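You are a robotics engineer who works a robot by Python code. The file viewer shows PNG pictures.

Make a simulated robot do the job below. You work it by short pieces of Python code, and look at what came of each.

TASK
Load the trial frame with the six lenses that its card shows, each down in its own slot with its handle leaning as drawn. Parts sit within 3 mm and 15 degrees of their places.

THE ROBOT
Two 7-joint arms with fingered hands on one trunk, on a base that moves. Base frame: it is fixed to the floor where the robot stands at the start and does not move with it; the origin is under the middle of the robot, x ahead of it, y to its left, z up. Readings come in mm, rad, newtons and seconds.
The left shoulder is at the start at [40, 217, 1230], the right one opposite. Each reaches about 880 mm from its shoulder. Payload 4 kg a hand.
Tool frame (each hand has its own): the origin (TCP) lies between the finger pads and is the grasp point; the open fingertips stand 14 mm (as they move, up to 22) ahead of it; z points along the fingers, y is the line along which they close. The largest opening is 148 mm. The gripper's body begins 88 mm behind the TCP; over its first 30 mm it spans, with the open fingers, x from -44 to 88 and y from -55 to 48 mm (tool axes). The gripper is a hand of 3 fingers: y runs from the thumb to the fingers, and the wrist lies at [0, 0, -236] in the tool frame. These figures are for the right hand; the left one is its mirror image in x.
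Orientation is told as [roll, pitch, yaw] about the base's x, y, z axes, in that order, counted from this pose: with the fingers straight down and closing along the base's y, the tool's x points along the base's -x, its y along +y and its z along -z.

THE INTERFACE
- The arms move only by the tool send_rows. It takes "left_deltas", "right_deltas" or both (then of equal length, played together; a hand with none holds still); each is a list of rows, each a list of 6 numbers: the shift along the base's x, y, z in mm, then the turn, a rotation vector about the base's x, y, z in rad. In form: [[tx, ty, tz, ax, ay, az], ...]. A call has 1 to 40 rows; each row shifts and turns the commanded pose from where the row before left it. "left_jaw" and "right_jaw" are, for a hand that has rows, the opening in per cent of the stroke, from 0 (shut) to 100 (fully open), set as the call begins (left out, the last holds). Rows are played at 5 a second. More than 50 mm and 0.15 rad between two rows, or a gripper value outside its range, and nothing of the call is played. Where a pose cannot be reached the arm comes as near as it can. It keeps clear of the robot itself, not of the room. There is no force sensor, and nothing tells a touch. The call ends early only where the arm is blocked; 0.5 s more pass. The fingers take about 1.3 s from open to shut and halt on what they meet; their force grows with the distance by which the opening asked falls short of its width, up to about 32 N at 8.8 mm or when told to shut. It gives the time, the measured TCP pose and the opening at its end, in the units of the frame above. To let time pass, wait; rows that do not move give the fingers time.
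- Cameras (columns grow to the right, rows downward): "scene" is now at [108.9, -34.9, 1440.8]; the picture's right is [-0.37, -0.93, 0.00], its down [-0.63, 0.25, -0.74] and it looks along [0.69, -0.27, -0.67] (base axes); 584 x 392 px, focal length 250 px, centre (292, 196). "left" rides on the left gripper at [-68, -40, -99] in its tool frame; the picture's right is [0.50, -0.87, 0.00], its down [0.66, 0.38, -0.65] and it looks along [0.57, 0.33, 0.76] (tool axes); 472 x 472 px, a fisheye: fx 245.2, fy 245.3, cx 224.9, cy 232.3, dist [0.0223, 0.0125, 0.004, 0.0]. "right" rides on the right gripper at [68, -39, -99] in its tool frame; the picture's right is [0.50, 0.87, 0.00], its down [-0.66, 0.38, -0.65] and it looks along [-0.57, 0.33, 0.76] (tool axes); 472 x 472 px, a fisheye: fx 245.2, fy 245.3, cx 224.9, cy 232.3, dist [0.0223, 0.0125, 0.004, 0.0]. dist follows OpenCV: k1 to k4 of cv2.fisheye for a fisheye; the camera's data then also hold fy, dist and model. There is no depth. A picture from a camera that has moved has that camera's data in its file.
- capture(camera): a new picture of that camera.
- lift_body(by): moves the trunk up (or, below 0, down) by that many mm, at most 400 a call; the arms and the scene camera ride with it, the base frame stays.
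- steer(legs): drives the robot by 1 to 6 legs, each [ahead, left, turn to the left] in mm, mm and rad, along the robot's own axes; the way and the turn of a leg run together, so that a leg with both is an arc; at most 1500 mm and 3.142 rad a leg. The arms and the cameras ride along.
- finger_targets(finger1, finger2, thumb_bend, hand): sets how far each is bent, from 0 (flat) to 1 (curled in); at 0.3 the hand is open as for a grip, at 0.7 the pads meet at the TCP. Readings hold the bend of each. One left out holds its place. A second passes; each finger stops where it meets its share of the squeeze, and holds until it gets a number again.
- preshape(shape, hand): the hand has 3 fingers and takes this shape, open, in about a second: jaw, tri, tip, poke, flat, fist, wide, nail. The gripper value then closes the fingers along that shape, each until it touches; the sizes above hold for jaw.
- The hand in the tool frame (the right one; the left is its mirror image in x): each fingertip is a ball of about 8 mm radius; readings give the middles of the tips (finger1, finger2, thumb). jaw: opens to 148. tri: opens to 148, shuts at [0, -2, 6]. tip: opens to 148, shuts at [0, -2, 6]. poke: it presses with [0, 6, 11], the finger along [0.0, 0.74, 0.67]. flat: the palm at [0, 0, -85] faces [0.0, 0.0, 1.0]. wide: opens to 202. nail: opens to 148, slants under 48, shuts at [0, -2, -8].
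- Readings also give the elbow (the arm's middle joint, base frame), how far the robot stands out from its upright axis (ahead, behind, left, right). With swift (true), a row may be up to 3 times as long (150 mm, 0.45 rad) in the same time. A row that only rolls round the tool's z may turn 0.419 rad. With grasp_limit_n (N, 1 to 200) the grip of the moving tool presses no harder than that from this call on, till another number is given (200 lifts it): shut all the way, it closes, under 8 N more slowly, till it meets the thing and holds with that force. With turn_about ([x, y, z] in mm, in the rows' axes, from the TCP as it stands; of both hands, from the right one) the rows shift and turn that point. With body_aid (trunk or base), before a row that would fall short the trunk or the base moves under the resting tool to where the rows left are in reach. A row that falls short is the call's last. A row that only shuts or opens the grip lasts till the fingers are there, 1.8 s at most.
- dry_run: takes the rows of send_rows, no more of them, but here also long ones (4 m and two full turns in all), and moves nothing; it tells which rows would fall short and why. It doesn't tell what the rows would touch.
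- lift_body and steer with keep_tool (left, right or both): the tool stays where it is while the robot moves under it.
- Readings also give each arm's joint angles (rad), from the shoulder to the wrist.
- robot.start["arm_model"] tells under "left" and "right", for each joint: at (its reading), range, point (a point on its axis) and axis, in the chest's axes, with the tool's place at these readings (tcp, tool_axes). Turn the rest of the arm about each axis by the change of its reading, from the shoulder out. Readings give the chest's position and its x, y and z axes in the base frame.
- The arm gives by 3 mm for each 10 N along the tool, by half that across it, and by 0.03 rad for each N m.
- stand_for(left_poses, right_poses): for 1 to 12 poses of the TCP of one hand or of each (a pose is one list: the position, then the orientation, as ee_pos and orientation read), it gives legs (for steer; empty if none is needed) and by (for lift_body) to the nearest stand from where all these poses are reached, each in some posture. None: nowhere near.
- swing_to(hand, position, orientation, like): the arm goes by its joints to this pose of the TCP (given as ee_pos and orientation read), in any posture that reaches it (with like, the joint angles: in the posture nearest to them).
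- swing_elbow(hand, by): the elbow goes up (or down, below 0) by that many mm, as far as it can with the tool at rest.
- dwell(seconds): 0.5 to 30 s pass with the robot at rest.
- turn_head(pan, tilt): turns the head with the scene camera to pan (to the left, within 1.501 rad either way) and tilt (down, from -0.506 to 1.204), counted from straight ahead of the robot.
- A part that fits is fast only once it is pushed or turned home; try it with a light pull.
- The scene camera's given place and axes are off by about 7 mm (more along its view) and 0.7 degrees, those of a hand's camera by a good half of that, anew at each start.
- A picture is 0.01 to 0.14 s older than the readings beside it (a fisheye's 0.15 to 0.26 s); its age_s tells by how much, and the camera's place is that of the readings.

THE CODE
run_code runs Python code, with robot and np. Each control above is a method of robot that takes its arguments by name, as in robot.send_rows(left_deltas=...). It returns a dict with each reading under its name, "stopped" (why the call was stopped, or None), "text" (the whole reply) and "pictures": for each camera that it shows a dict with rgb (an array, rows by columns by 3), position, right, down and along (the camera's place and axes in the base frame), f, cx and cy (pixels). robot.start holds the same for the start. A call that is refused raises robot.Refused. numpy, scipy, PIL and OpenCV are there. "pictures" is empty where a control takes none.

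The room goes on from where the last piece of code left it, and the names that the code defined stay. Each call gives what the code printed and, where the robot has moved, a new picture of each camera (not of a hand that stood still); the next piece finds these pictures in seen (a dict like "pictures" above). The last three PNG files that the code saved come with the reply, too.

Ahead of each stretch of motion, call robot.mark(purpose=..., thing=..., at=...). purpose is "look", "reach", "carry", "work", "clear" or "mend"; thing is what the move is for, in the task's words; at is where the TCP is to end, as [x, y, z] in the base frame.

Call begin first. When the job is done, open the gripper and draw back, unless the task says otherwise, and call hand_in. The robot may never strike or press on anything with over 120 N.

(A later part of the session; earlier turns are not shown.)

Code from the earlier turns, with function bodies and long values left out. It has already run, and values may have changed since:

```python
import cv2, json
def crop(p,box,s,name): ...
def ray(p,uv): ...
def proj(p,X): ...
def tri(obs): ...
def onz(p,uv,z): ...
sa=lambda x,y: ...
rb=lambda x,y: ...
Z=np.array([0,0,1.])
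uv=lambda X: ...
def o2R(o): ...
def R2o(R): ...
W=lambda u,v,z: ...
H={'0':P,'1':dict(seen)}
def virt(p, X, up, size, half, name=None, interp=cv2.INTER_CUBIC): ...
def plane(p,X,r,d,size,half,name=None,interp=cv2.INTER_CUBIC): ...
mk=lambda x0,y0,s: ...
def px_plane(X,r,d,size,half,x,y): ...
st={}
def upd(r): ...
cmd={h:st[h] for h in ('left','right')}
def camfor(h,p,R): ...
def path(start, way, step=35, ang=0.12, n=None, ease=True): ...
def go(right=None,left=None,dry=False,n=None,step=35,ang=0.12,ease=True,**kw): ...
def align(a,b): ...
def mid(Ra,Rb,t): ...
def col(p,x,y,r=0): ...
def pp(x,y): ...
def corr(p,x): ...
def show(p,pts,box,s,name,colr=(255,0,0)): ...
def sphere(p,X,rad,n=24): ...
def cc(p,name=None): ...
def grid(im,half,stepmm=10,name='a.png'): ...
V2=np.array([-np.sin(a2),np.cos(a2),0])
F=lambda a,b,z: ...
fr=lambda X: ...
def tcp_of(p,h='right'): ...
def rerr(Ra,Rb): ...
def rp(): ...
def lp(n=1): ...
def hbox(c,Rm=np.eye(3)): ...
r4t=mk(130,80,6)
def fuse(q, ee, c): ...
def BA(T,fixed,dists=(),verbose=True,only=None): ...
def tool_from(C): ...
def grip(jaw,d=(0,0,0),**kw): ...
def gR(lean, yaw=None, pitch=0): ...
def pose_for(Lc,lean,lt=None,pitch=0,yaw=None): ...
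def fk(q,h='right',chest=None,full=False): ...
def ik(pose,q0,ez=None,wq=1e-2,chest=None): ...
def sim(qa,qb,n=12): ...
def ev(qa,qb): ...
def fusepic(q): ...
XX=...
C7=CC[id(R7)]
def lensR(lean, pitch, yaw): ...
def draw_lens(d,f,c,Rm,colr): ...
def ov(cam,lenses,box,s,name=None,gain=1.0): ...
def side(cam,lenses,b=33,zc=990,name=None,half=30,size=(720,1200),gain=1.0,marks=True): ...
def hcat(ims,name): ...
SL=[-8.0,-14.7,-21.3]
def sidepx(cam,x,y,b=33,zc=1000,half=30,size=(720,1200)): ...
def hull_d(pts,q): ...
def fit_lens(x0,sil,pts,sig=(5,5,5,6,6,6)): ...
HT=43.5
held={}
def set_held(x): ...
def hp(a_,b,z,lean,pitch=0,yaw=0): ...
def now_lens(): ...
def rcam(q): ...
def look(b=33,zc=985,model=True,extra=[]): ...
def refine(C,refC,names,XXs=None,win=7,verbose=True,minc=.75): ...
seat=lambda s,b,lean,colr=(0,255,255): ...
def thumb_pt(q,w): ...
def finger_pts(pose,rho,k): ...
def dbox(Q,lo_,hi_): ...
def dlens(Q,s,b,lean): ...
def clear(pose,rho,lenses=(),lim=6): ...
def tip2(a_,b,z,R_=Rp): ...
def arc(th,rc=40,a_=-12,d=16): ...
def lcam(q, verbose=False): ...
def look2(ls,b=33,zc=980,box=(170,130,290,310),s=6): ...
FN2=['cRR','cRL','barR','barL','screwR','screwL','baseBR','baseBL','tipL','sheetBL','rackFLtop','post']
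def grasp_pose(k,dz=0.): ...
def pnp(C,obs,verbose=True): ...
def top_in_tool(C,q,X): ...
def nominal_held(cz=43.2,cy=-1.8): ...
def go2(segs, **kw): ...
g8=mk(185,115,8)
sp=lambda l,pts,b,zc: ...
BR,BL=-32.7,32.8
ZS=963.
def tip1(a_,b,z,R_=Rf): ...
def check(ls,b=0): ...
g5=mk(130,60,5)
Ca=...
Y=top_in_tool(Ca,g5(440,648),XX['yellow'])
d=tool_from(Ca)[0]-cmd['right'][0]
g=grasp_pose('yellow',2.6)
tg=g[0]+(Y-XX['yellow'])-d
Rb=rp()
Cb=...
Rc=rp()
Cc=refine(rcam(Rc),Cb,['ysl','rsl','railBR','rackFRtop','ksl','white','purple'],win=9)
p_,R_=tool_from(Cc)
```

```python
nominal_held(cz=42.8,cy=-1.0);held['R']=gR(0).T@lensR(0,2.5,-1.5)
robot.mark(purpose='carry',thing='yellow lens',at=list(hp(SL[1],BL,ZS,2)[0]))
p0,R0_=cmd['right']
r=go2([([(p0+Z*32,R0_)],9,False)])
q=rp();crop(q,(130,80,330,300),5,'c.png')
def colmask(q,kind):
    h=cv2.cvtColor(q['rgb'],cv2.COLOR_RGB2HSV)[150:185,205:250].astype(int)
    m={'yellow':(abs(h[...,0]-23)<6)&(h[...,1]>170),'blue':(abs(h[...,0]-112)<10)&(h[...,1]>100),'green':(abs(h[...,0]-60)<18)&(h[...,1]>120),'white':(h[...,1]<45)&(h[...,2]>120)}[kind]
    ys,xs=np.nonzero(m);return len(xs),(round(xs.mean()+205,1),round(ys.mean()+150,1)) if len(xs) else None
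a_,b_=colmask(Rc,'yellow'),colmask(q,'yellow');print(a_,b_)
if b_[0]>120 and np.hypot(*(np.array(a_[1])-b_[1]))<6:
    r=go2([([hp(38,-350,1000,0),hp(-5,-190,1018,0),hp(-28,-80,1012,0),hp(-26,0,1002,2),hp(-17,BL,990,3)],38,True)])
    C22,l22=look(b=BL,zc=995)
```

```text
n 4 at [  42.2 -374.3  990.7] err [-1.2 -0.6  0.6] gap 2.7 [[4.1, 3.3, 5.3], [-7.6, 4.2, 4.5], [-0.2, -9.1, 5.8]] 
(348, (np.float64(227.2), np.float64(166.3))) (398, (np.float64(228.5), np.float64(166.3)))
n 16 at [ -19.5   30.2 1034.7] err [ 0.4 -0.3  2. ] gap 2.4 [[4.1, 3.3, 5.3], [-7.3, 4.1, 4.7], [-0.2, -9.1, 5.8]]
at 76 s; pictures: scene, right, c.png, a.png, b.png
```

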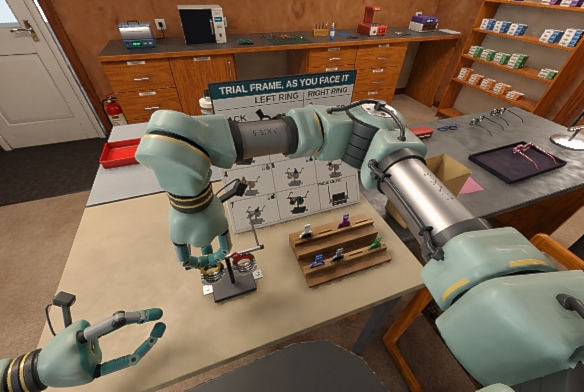

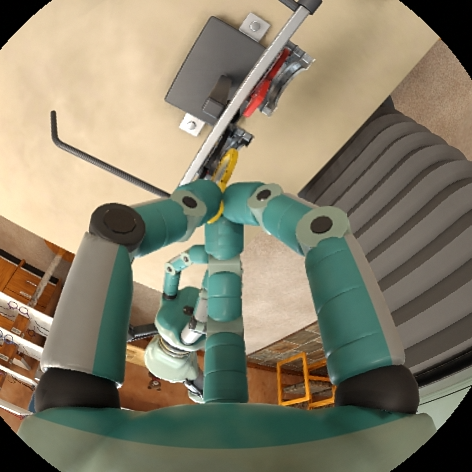

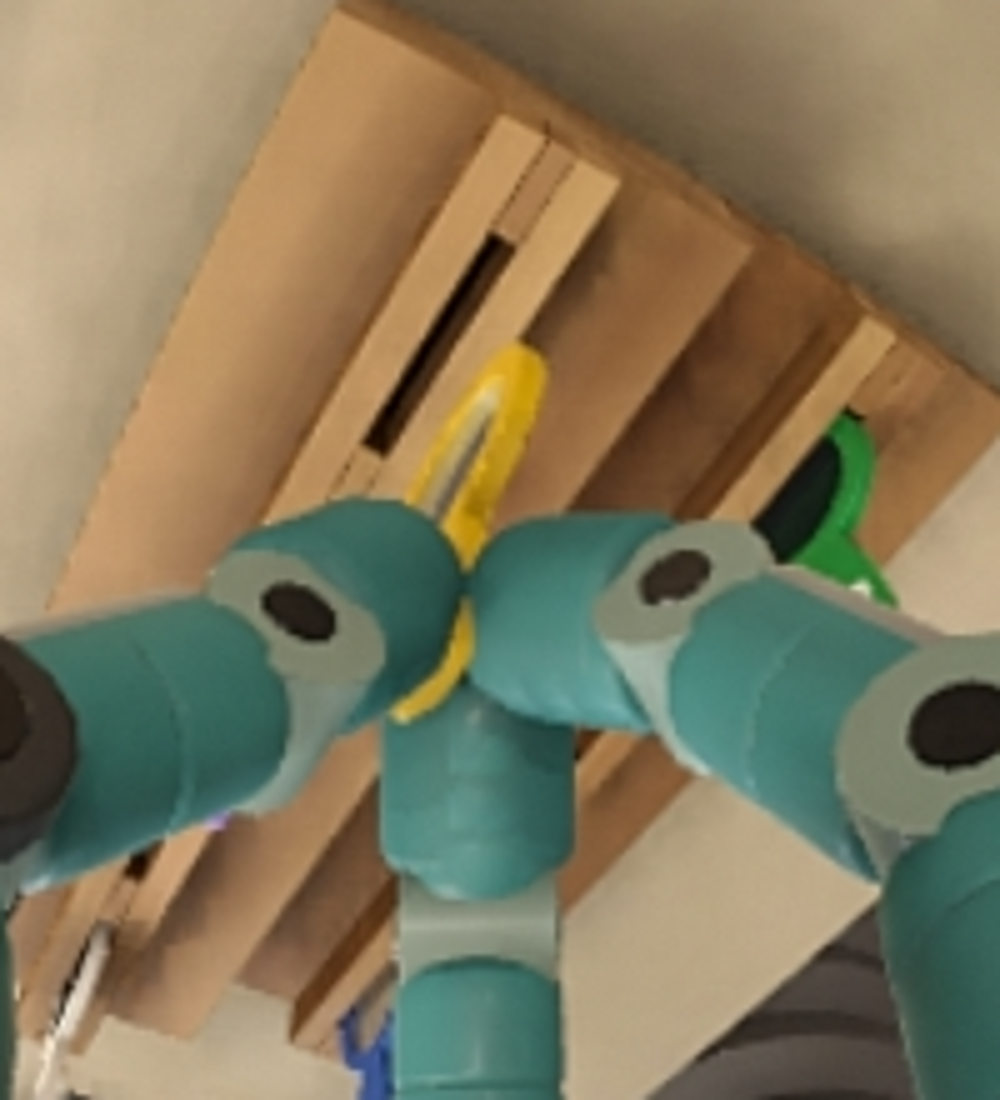

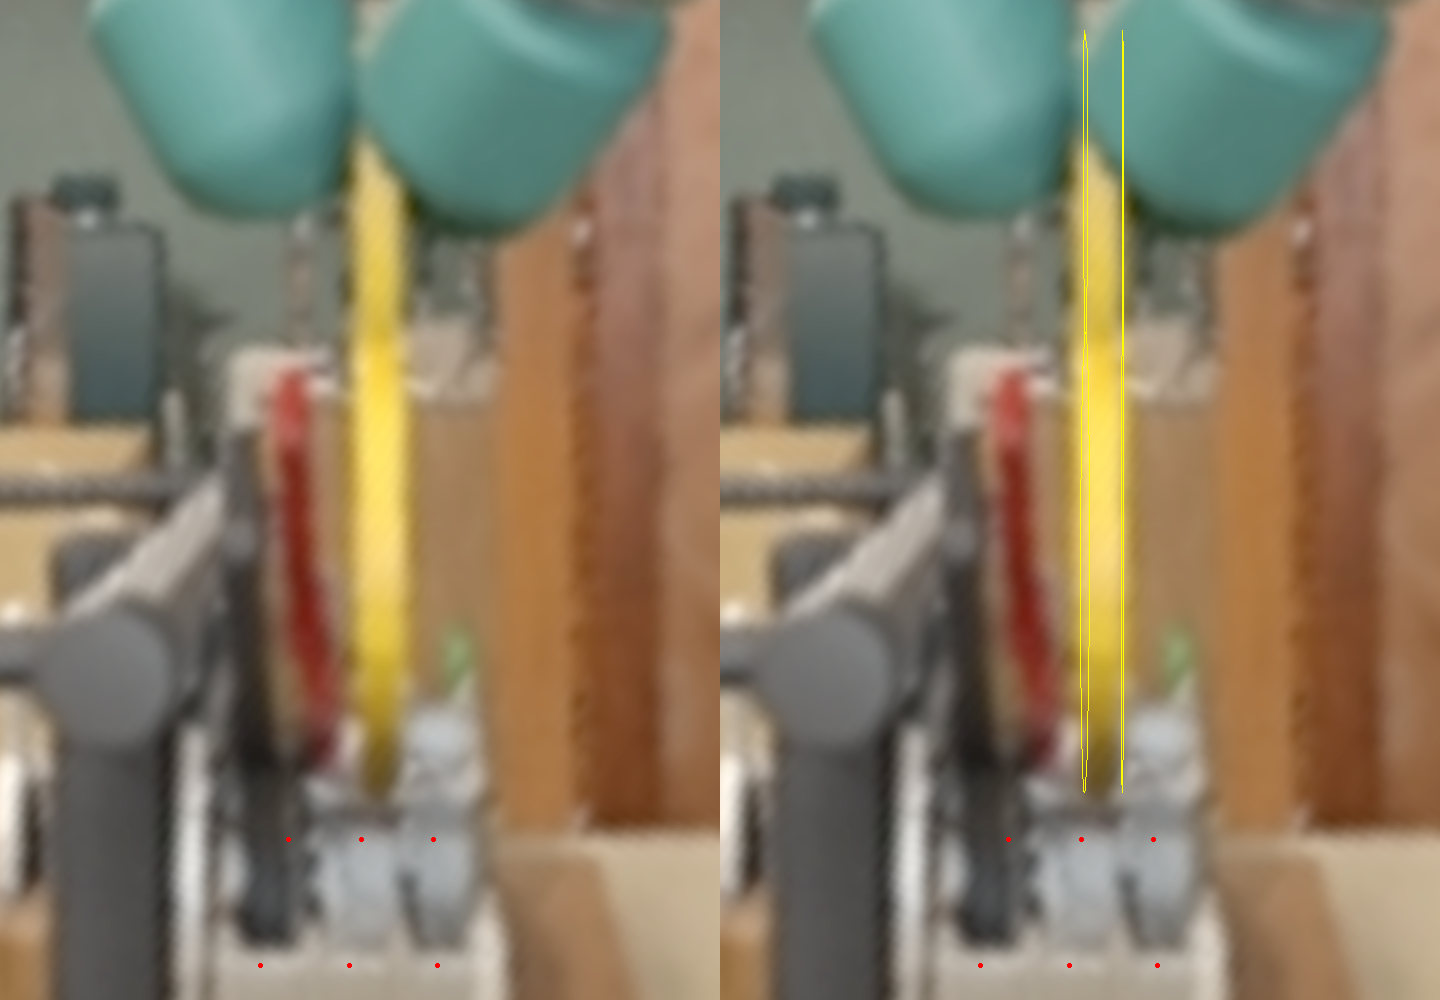

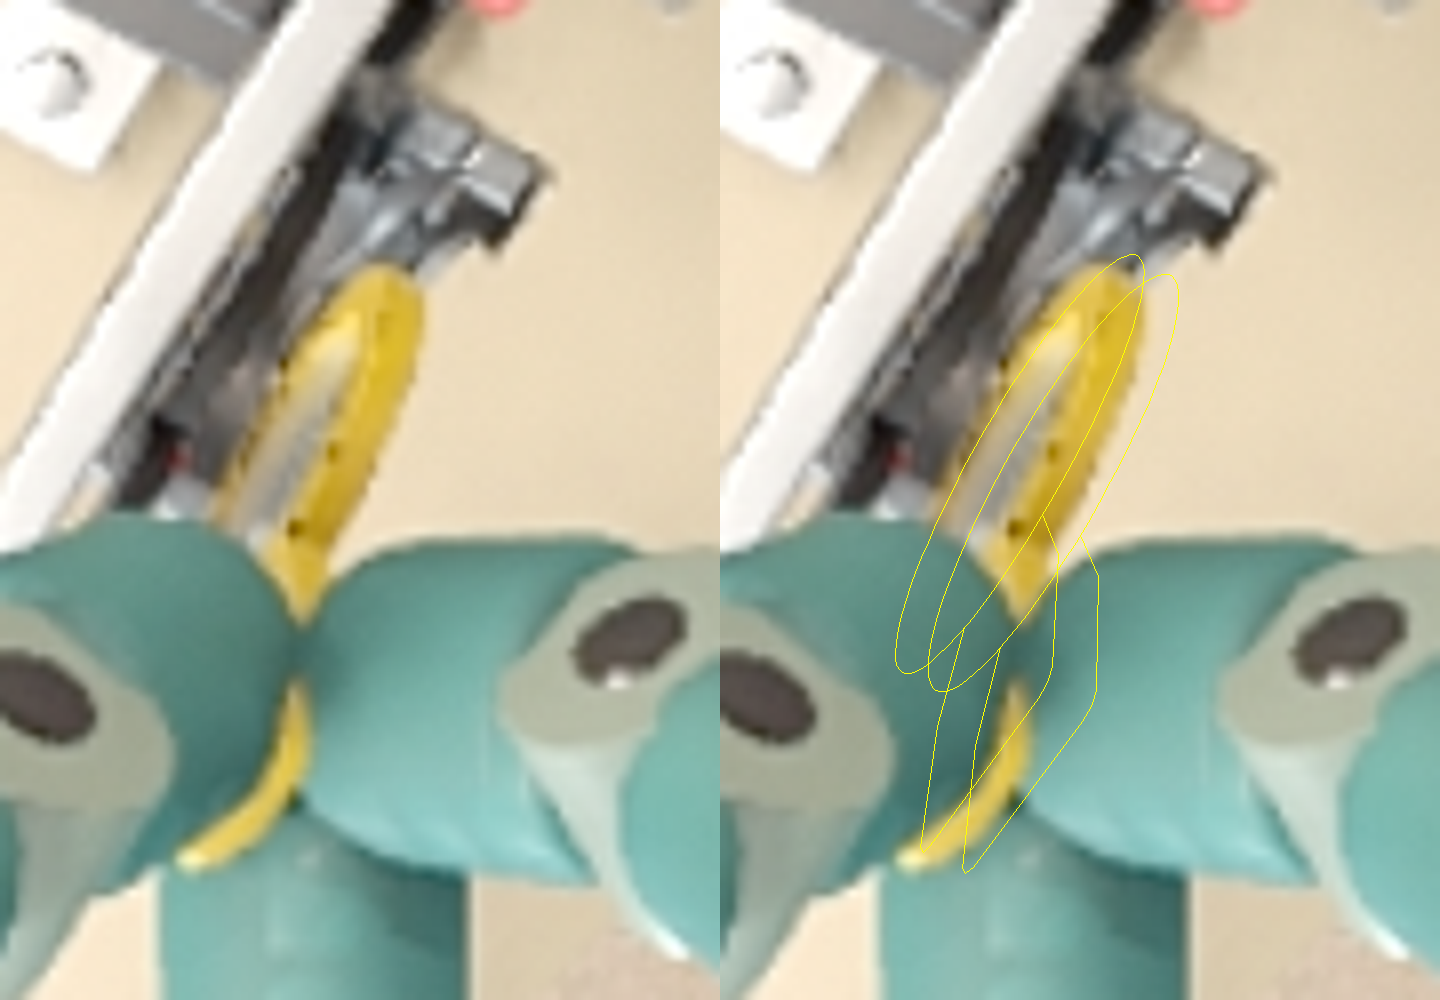

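```python
H['22']=dict(seen)
C22r=refine(C22,C7,FN2,win=9);print('true-cmd',(fr(tool_from(C22r)[0])-fr(cmd['right'][0])).round(1))
x=fit_lens([-16.7,BL,989.3,3,0,0],[(C22r,[g8(*q) for q in[(424,310),(412,375),(380,455),(340,540),(405,270),(375,265),(325,315),(265,400),(215,505)]]),(l22,sp(l22,[(355,420),(354,550),(359,700),(406,420),(408,550),(403,700),(380,800)],BL,995))],
 [(C22r,(0,7.4,HT-.4),g8(195,858))])
c=F(*x[:3]);Rm=lensR(*x[3:]);print('in true tool',(tool_from(C22r)[1].T@(c-tool_from(C22r)[0])).round(1))
hcat([ov(C22r,[(c,Rm,(255,0,255)),seat(1,BL,0)],(185,115,275,240),8,gain=1.3),side(l22,[(c,Rm,(255,0,255))],b=BL,zc=1000,gain=1.4,size=(720,1000))],'a.png')
hcat([ov(C22r,[],(225,30,330,130),7,gain=1.2),ov(C22r,[seat(0,BR,-30)],(225,30,330,130),7,gain=1.2)],'b.png')
```

```text
cam shift [-0.7  0.  -1.5] [('cRR', 0.86, np.float64(0.2)), ('cRL', 0.89, np.float64(0.5)), ('baseBR', 0.95, np.float64(1.0)), ('baseBL', 0.98, np.float64(0.3))]
true-cmd [-0.1  0.   0.2]
lens a,b,z,lean,pitch,yaw [-1.660e+01  3.410e+01  9.896e+02  4.900e+00  2.000e-01  2.100e+00] sd [0.1 0.3 0.4 1.4 0.5 0.5] res [-0.9  0.4  0.6  1.3  0.2 -0.4  0.1  1.2  0.1  0.3  0.5 -0.2  0.8  0.7
 -0.2 -0.1  2.1  1. ]
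in true tool [-1.3 -1.7 43.6]
at 76 s; pictures: a.png, b.png
```

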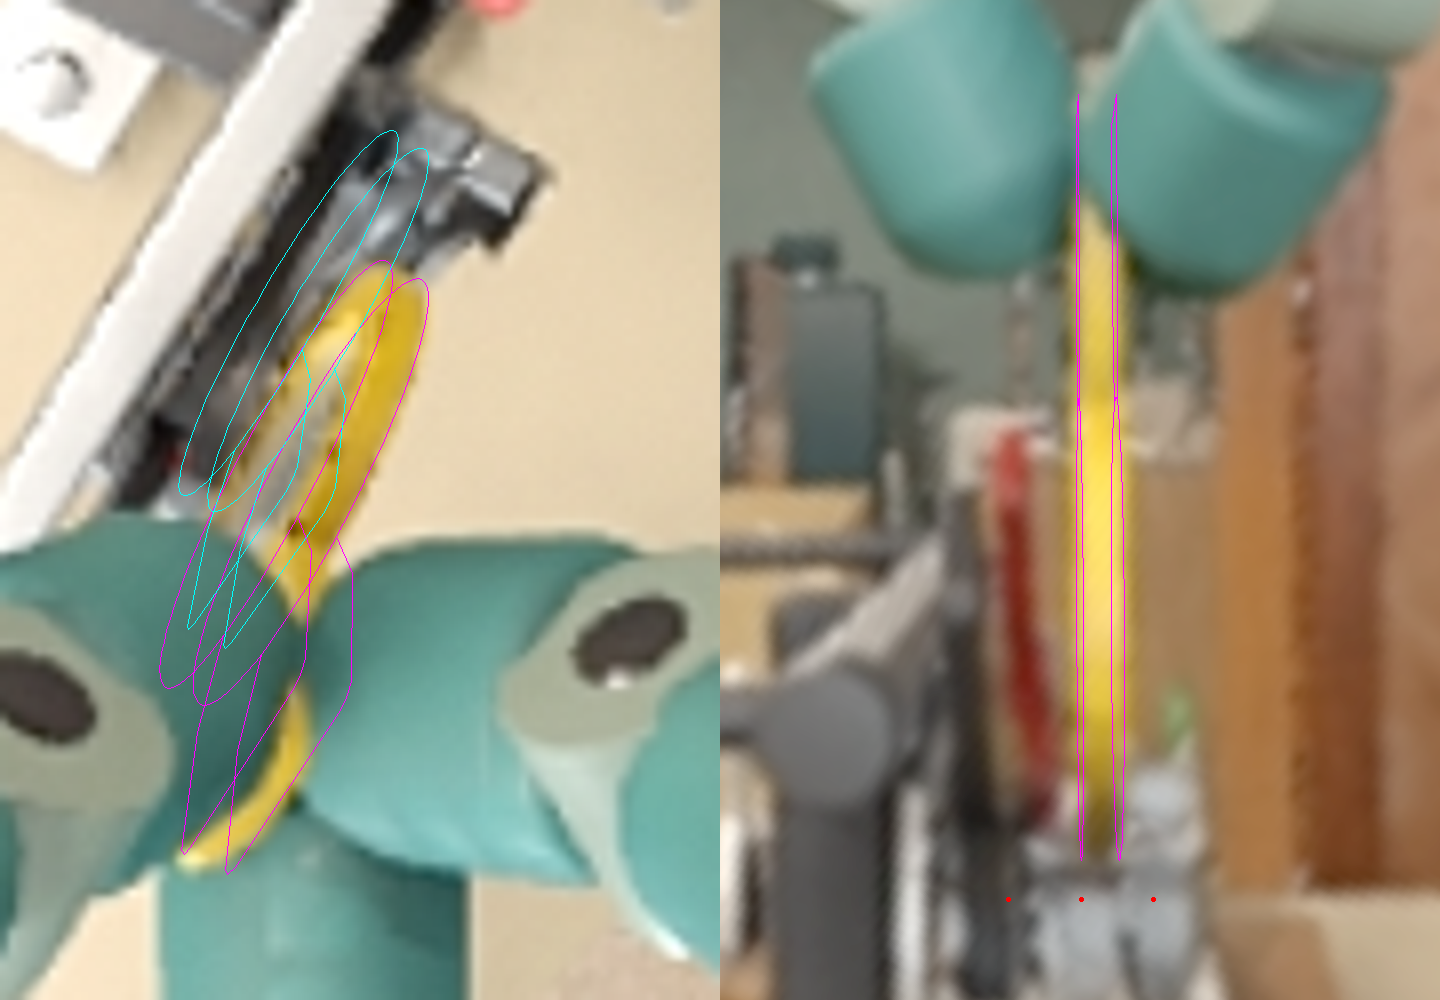

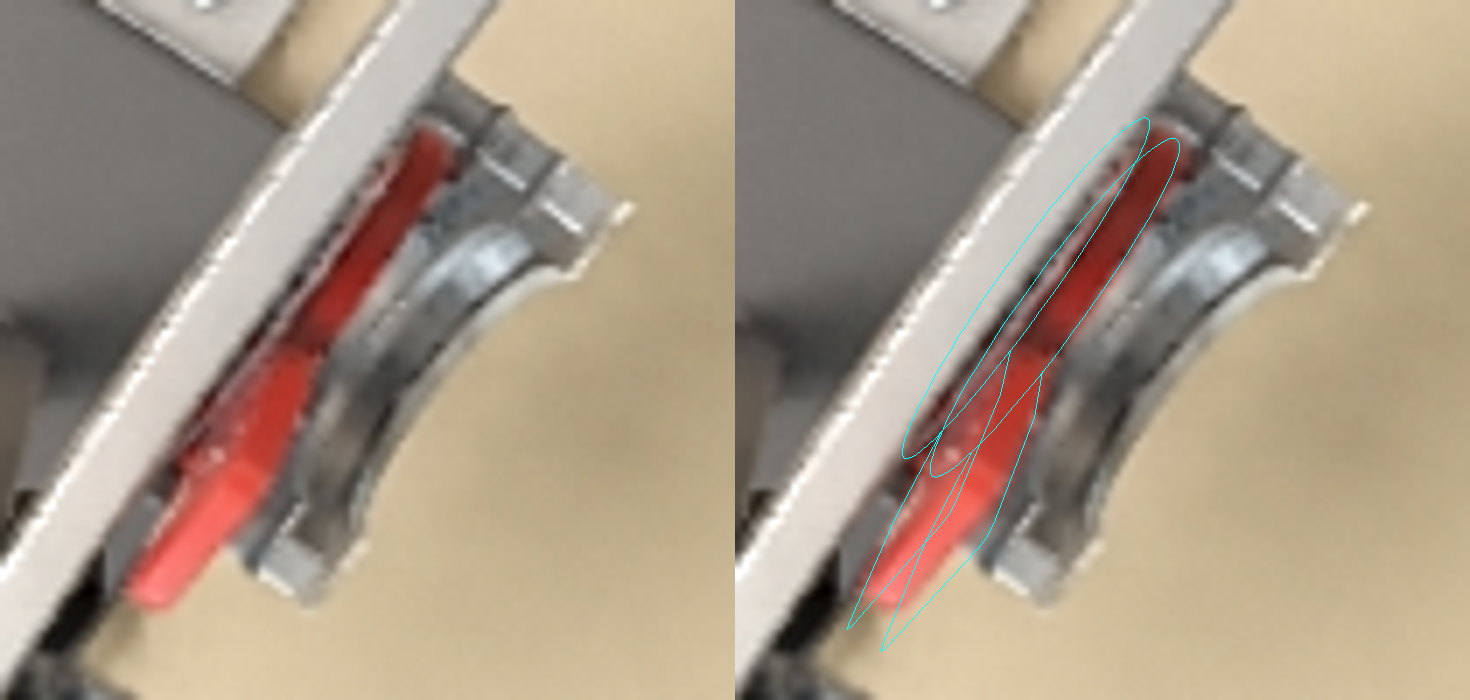

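```python
set_held(x)
r=go(right=[hp(-15.0,BL,983,3),hp(-14.6,BL,975,3)],step=6,ang=.05)
print(r['right_fingertips'])
C23,l23=look(b=BL,zc=985)
C23r=refine(C23,C22r,FN2,win=9);print('true-cmd',(fr(tool_from(C23r)[0])-fr(cmd['right'][0])).round(1))
print(clear(hp(-14.6,BL,962.5,3),9,[(0,BL,-31)]))
```

```text
held [-1.2 -1.4 43.3]
right n 5 at [ 612.9 -102.6 1019.6] err [-0.1  0.2  1.4] rot err deg [ 0.01 -0.05 -0.15] gap 2.4
[[4.1, 3.3, 5.3], [-7.3, 4.1, 4.7], [-0.2, -9.1, 5.8]]
cam shift [-0.2  0.   0.3] [('cRR', 0.94, np.float64(0.4)), ('cRL', 0.97, np.float64(0.2)), ('barR', 0.92, np.float64(5.4)), ('screwR', 0.91, np.float64(0.1)), ('screwL', 0.9, np.float64(0.3)), ('baseBR', 1.0, np.float64(0.1)), ('baseBL', 0.99, np.float64(0.1)), ('tipL', 0.98, np.float64(0.3)), ('sheetBL', 0.96, np.float64(9.8)), ('rackFLtop', 1.0, np.float64(7.1)), ('post', 0.98, np.float64(1.7))]
true-cmd [-0.4 -0.2  1.2]
{'f2-lens0L': 5.5, 'th-bar': 2.5, 'th-lens0L': 4.3}
at 77 s; pictures: scene, right, a.png, b.png
```

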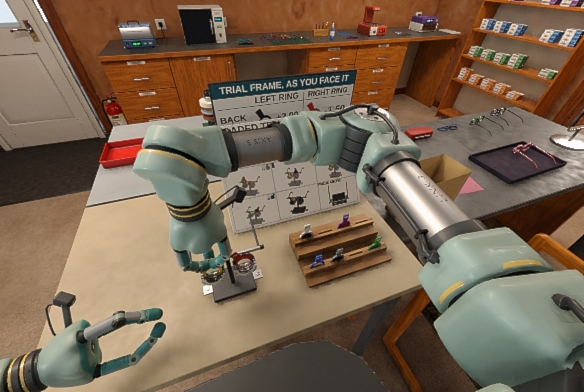

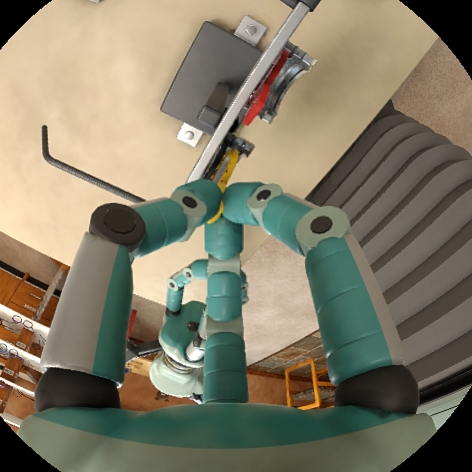

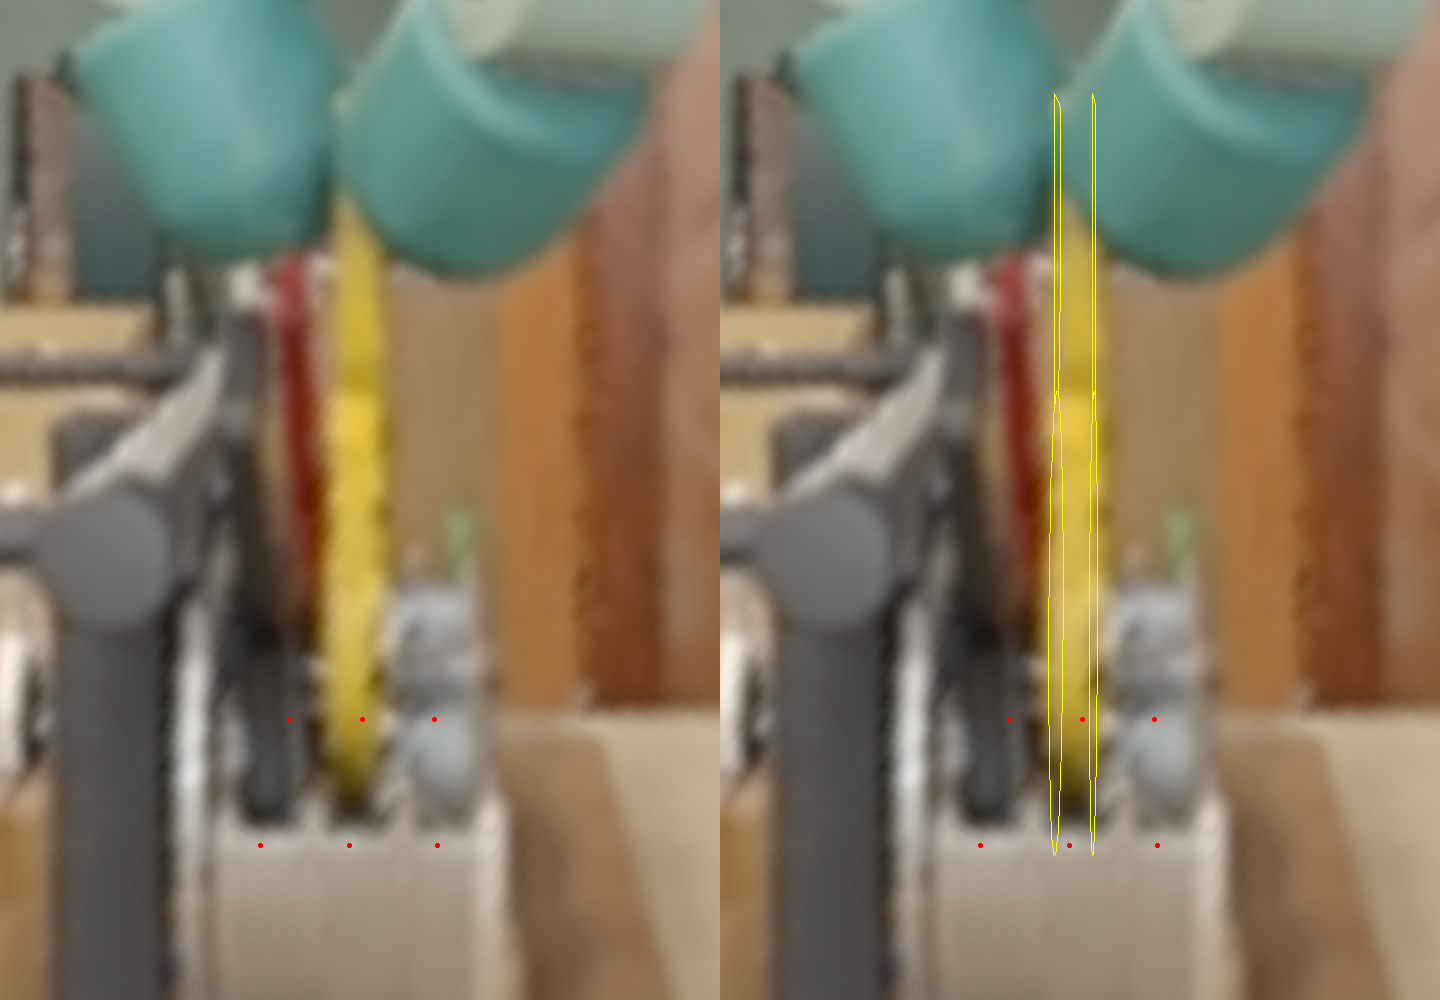

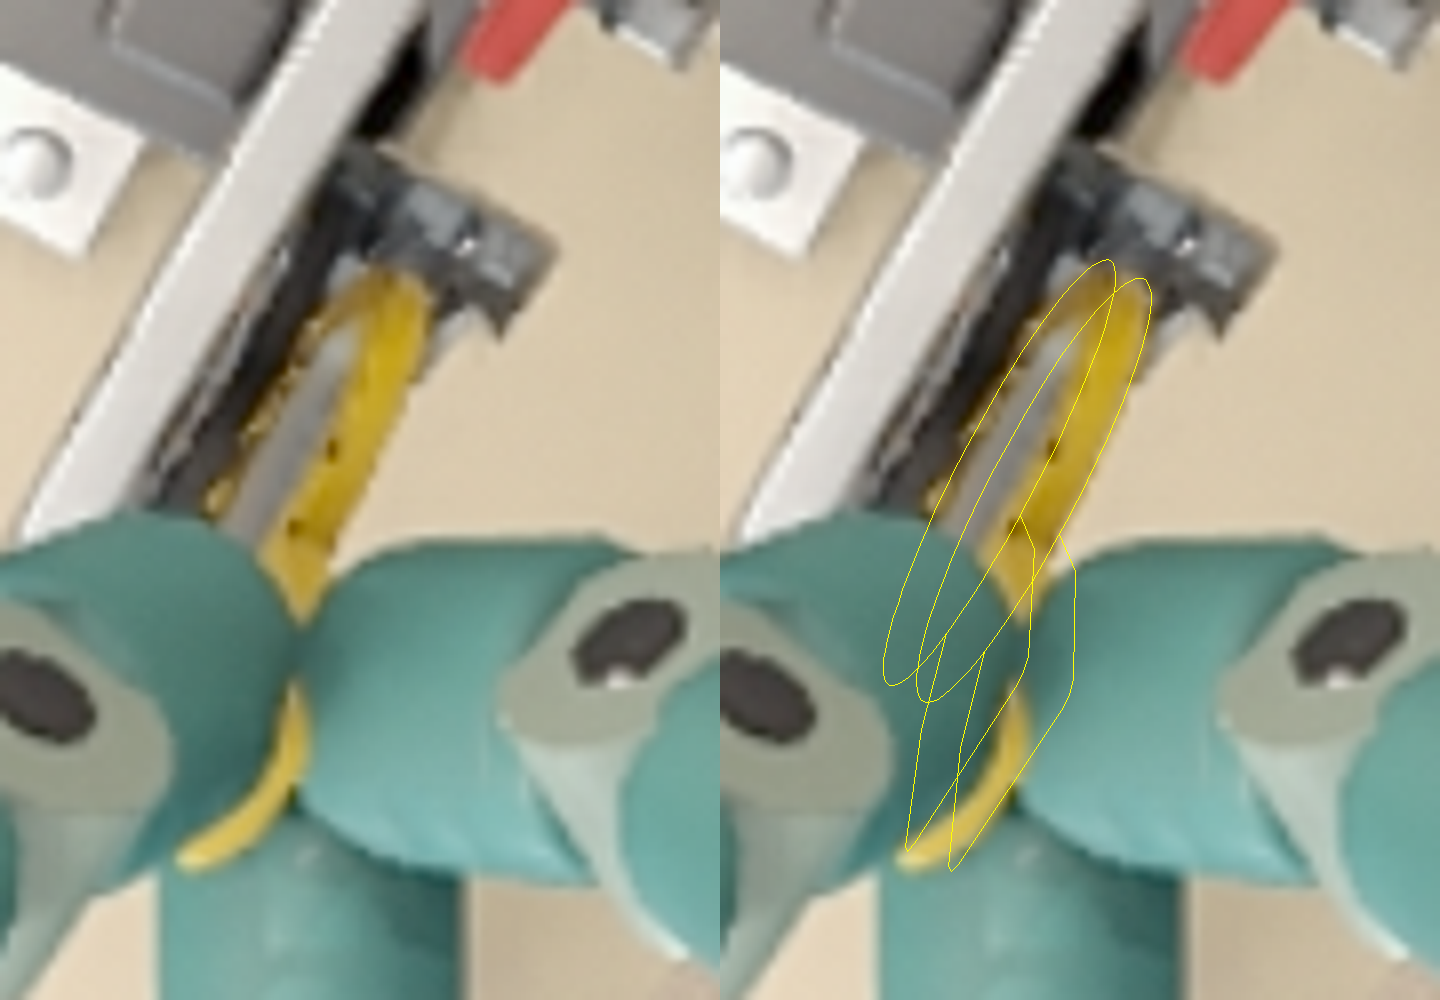

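```python
r=go(right=[hp(-14.6,BL,969,1.5),hp(-14.6,BL,961.5,0.5)],step=3.5)
print(r['right_fingertips'])
C24,l24=look(b=BL,zc=985)
```

```text
right n 6 at [ 613.1 -100.7 1007.6] err [0.1 0.2 2.9] rot err deg [-0.01 -0.14 -0.09] gap 2.6
[[4.1, 3.3, 5.3], [-6.6, 5.1, 4.1], [0.0, -8.9, 5.6]]
at 79 s; pictures: scene, right, a.png, b.png
```

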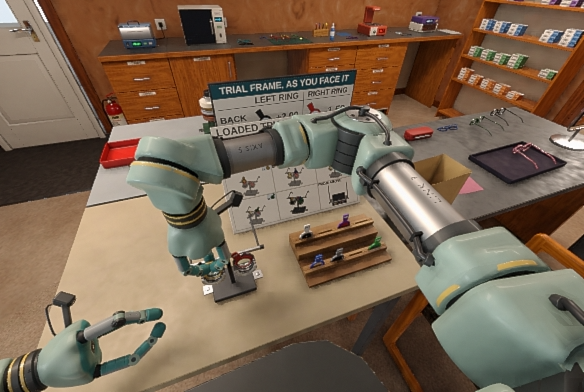

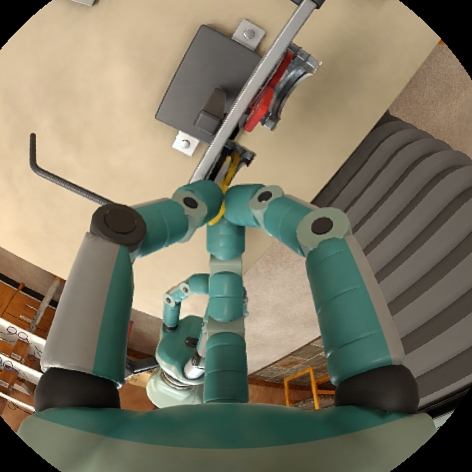

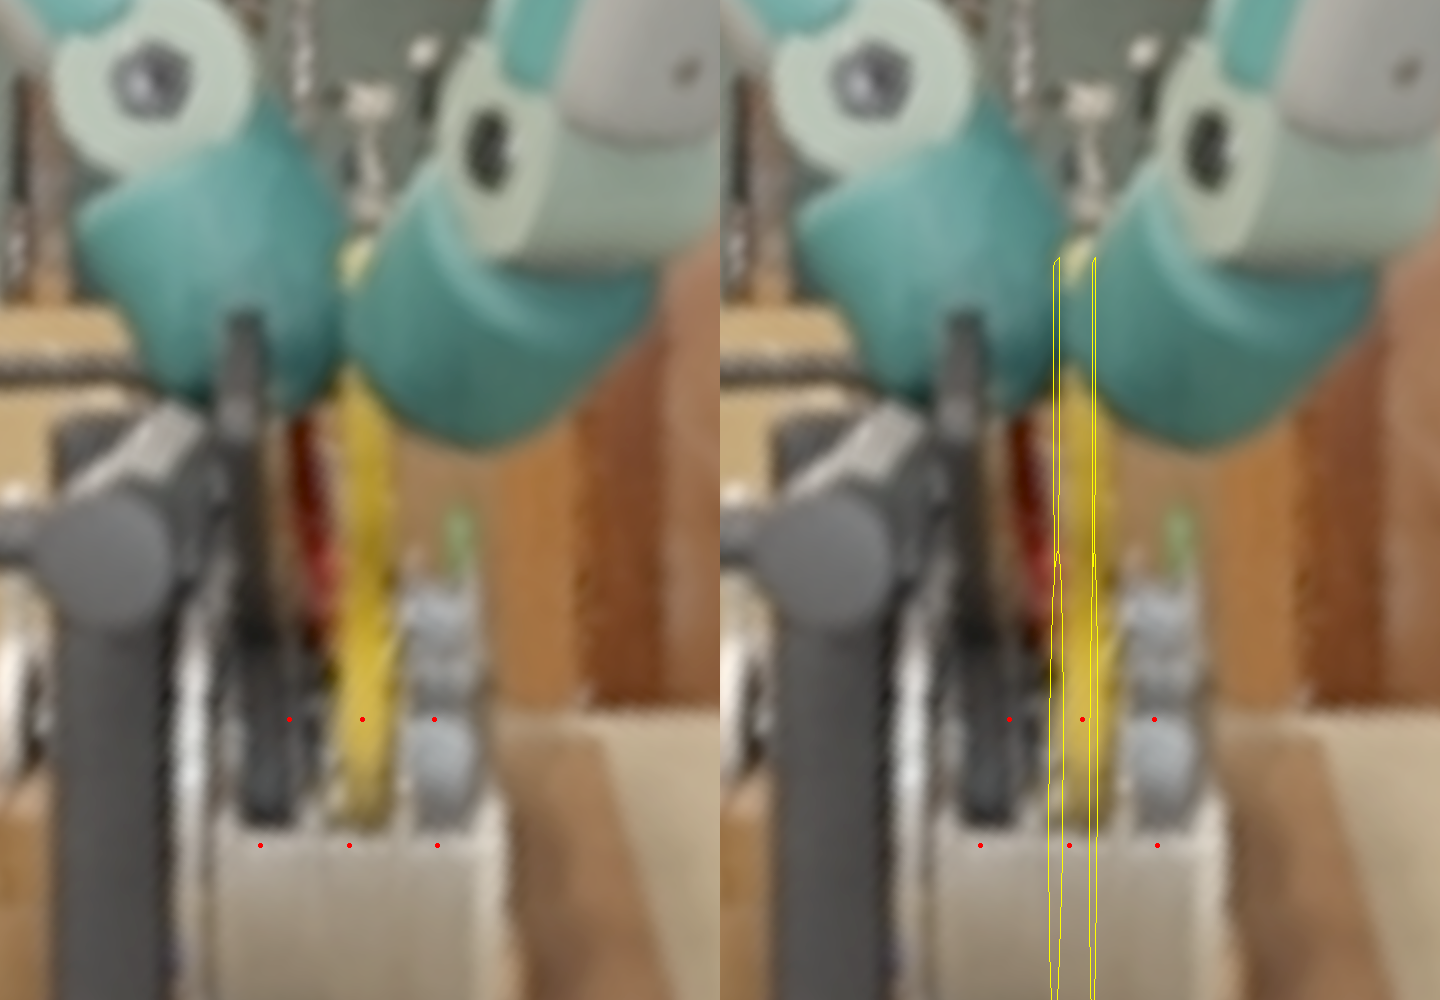

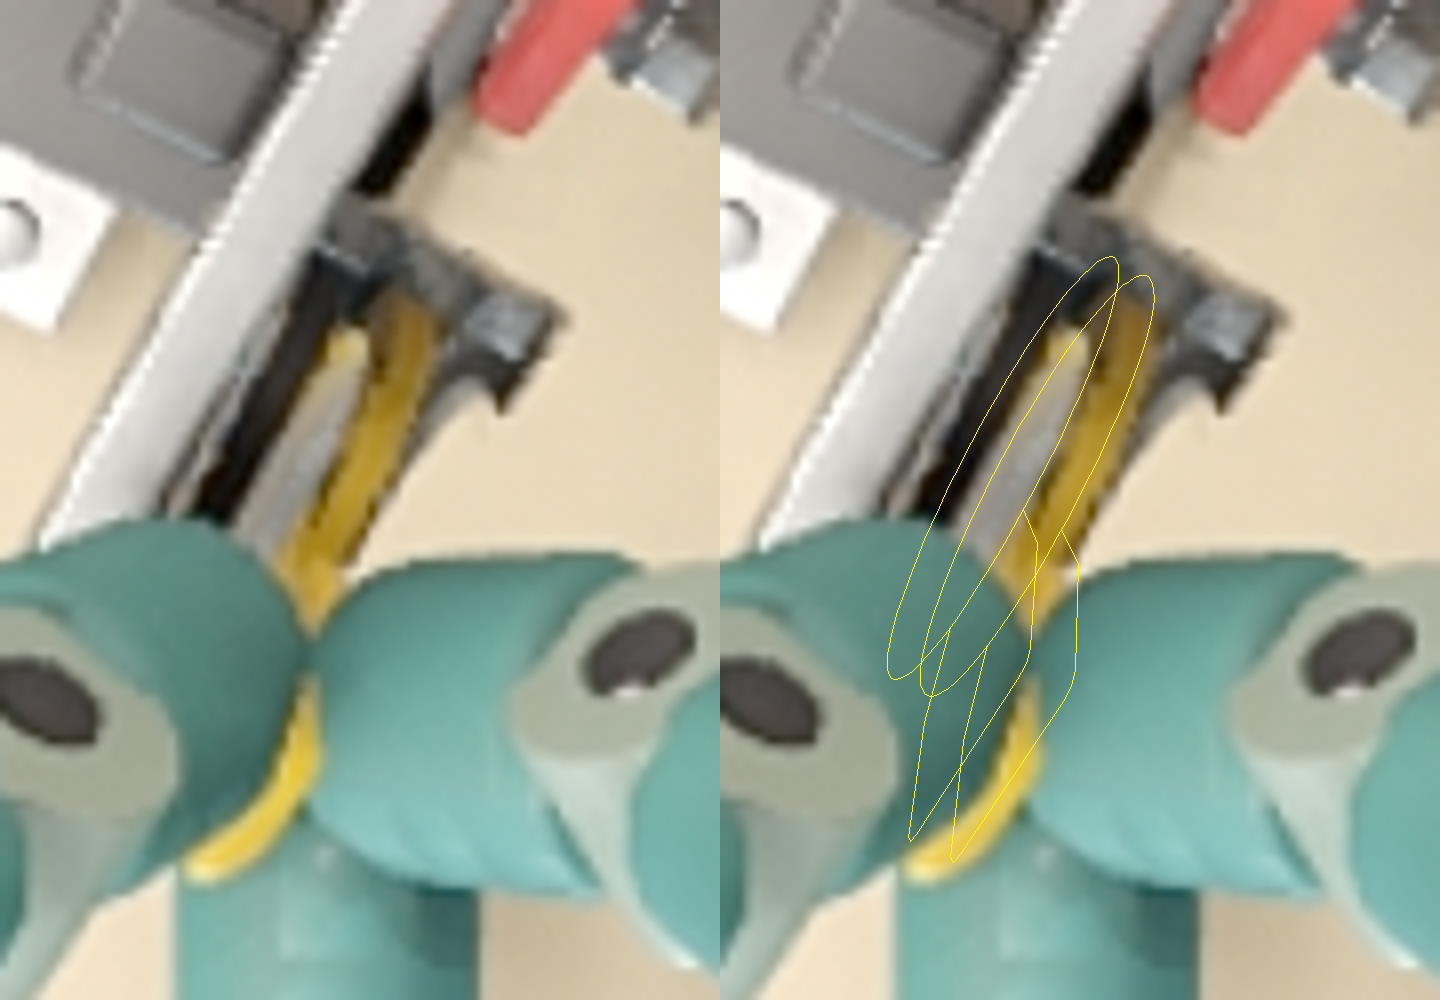

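```python
robot.mark(purpose='clear',thing='yellow lens',at=list(cmd['right'][0]+Z*30))
r=grip(12,(0,0,2.0))
C25,l25=look(b=BL,zc=985,model=False,extra=[seat(1,BL,0)])
```

```text
gap 16.3 [[12.6, 8.0, 5.7], [-12.2, 8.2, 5.0], [0.1, -16.3, 6.1]] [0.67, 0.67, 0.66] [ 612.6 -102.2 1006.6] None
at 80 s; pictures: scene, right, a.png, b.png
```

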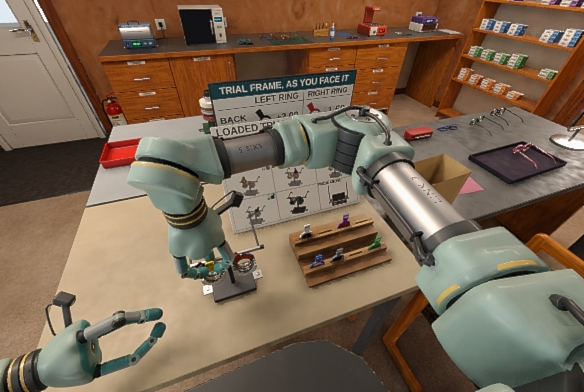

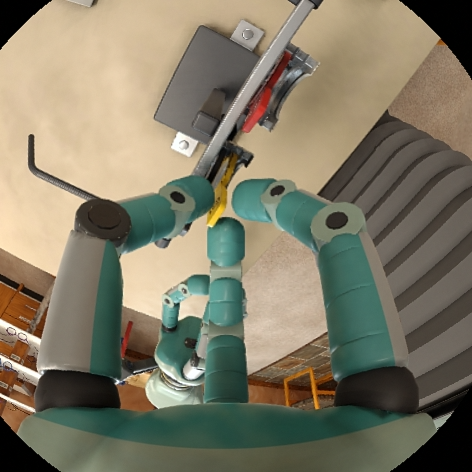

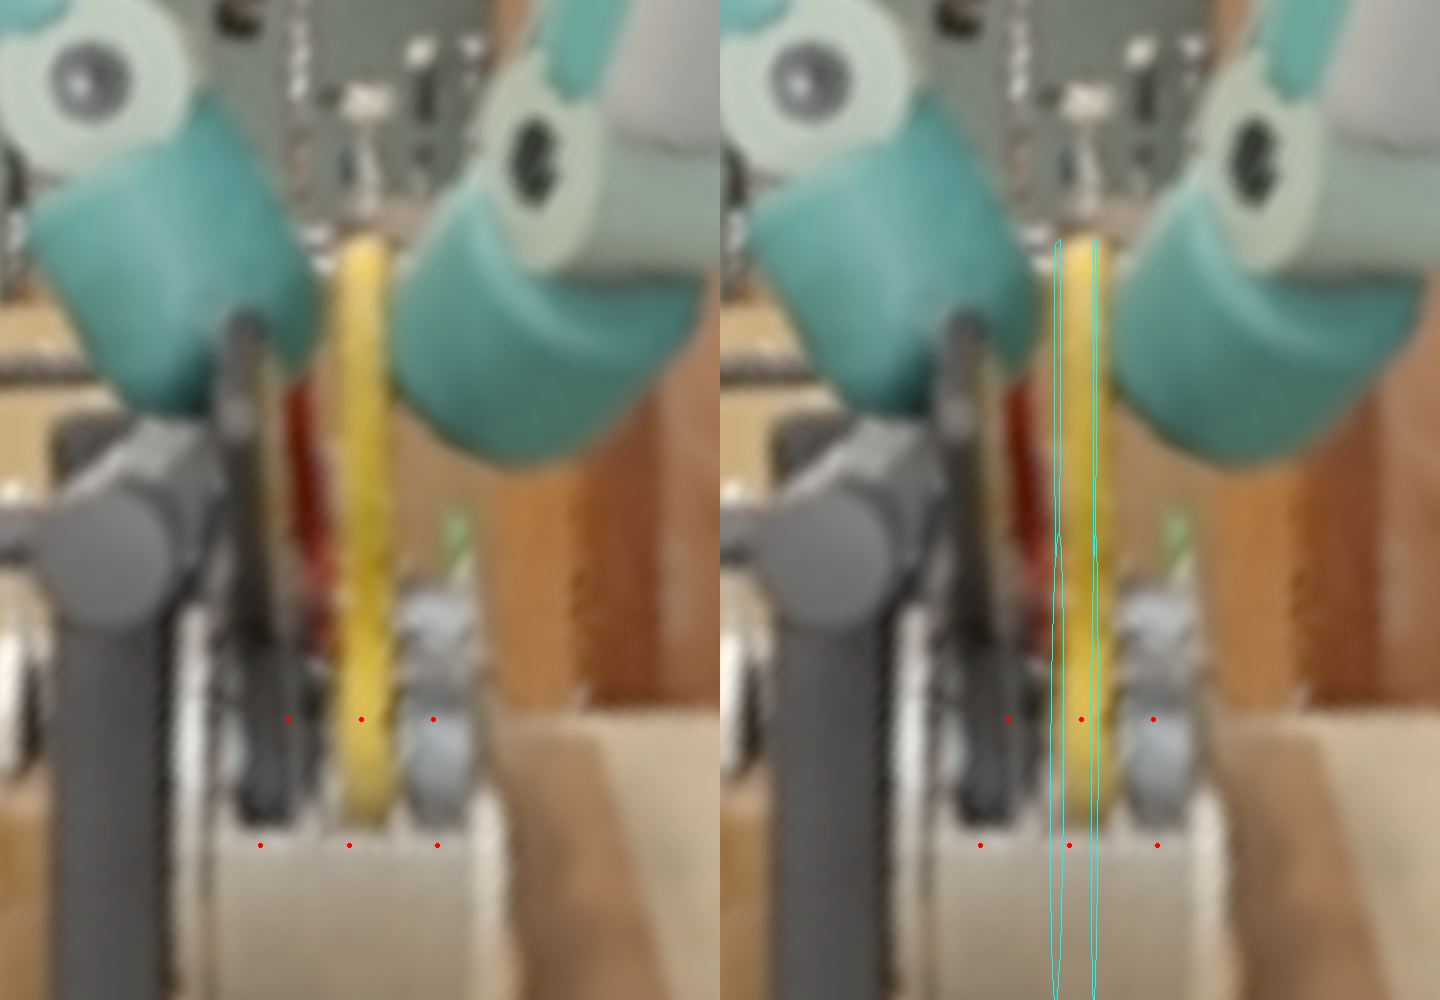

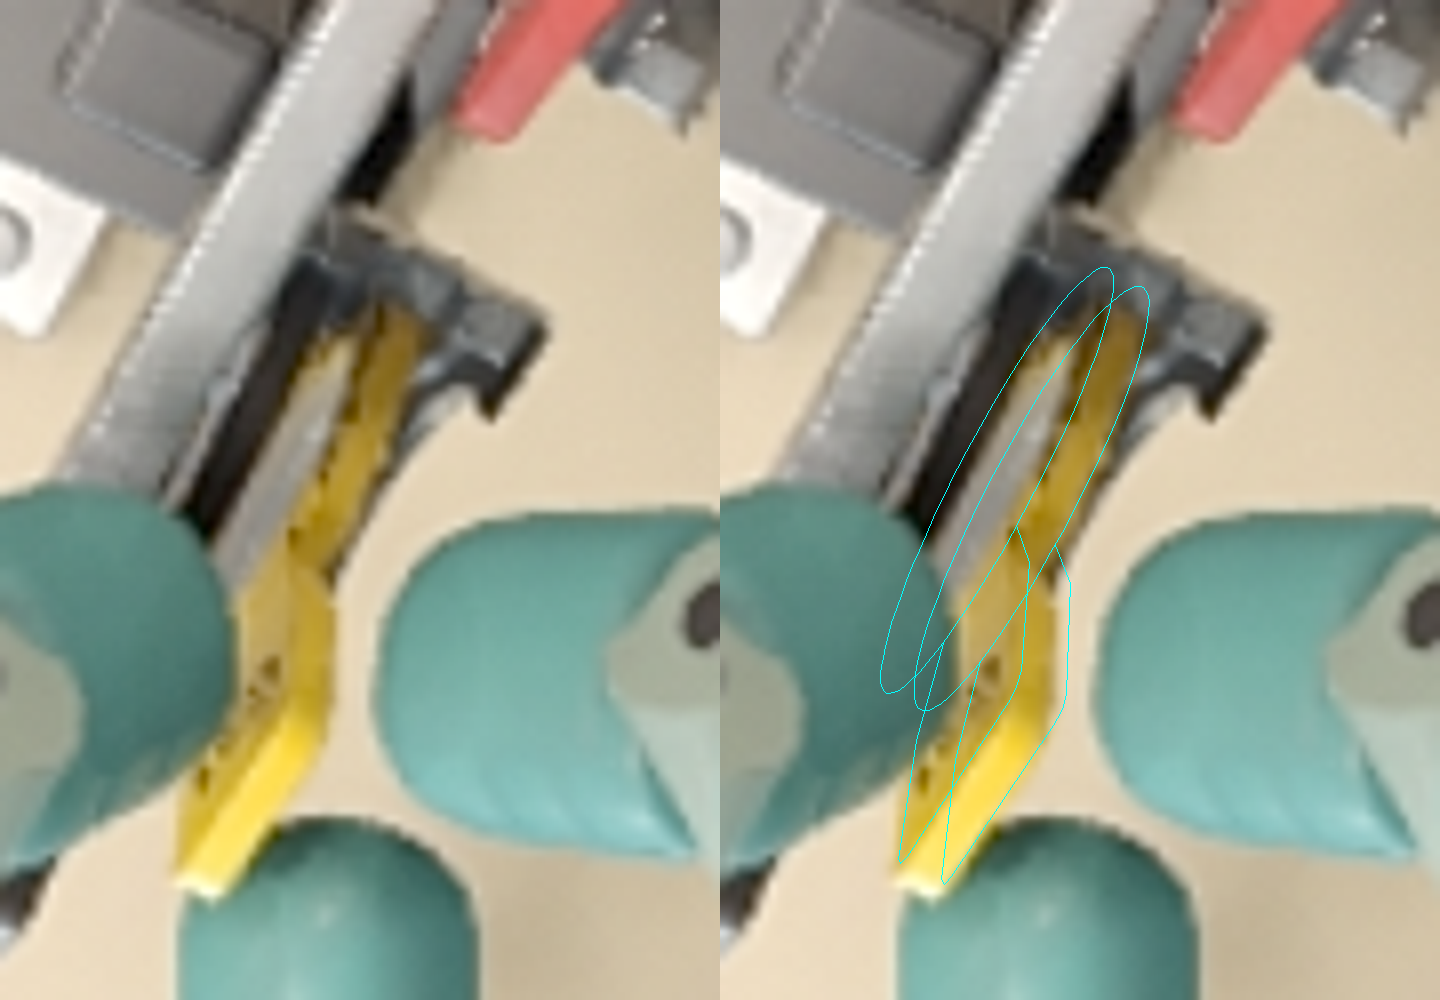

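```python
def depart_to(k,up=None,dz=2.6,hover=19):
    p0,R0_=cmd['right'];g=grasp_pose(k,dz)
    u1=p0+(Z*26 if up is None else up)
    robot.mark(purpose='reach',thing=k+' lens',at=list(g[0]))
    b0=fr(u1)[1];bg=fr(g[0])[1];ag=fr(g[0])[0]
    way=[(F(-18+0.25*(ag+18),min(b0-60,-105),1036),mid(R0_,gR(0),.7)),(g[0]+Z*52+V2*22,gR(0)),(g[0]+Z*hover+V2*1.5,gR(0))]
    return go2([([(u1,R0_)],8,False),(way,36,True)],right_jaw=19)
r=depart_to('blue')
Ra=rp();Ca=rcam(Ra)
show(Ca,hbox(XX['blue'])+hbox(XX['purple'])+hbox(XX['white'])+hbox(XX['green'])+hbox(XX['grey'])+[XX[k] for k in('psl','rsl','railBL','rackFLtop','gsl','ksl')],(60,0,360,300),4,'a.png')
l26,s26=check([seat(0,BR,-27),seat(0,BL,-33),seat(1,BL,0)])
```

```text
n 15 at [ -30.1 -206.1  950.4] err [ 0.6 -0.9 -1. ] gap 27.2 [[18.9, 11.5, 5.5], [-18.8, 10.5, 5.4], [-0.2, -22.8, 6.2]]
at 84 s; pictures: scene, right, a.png, b.png, c.png
```

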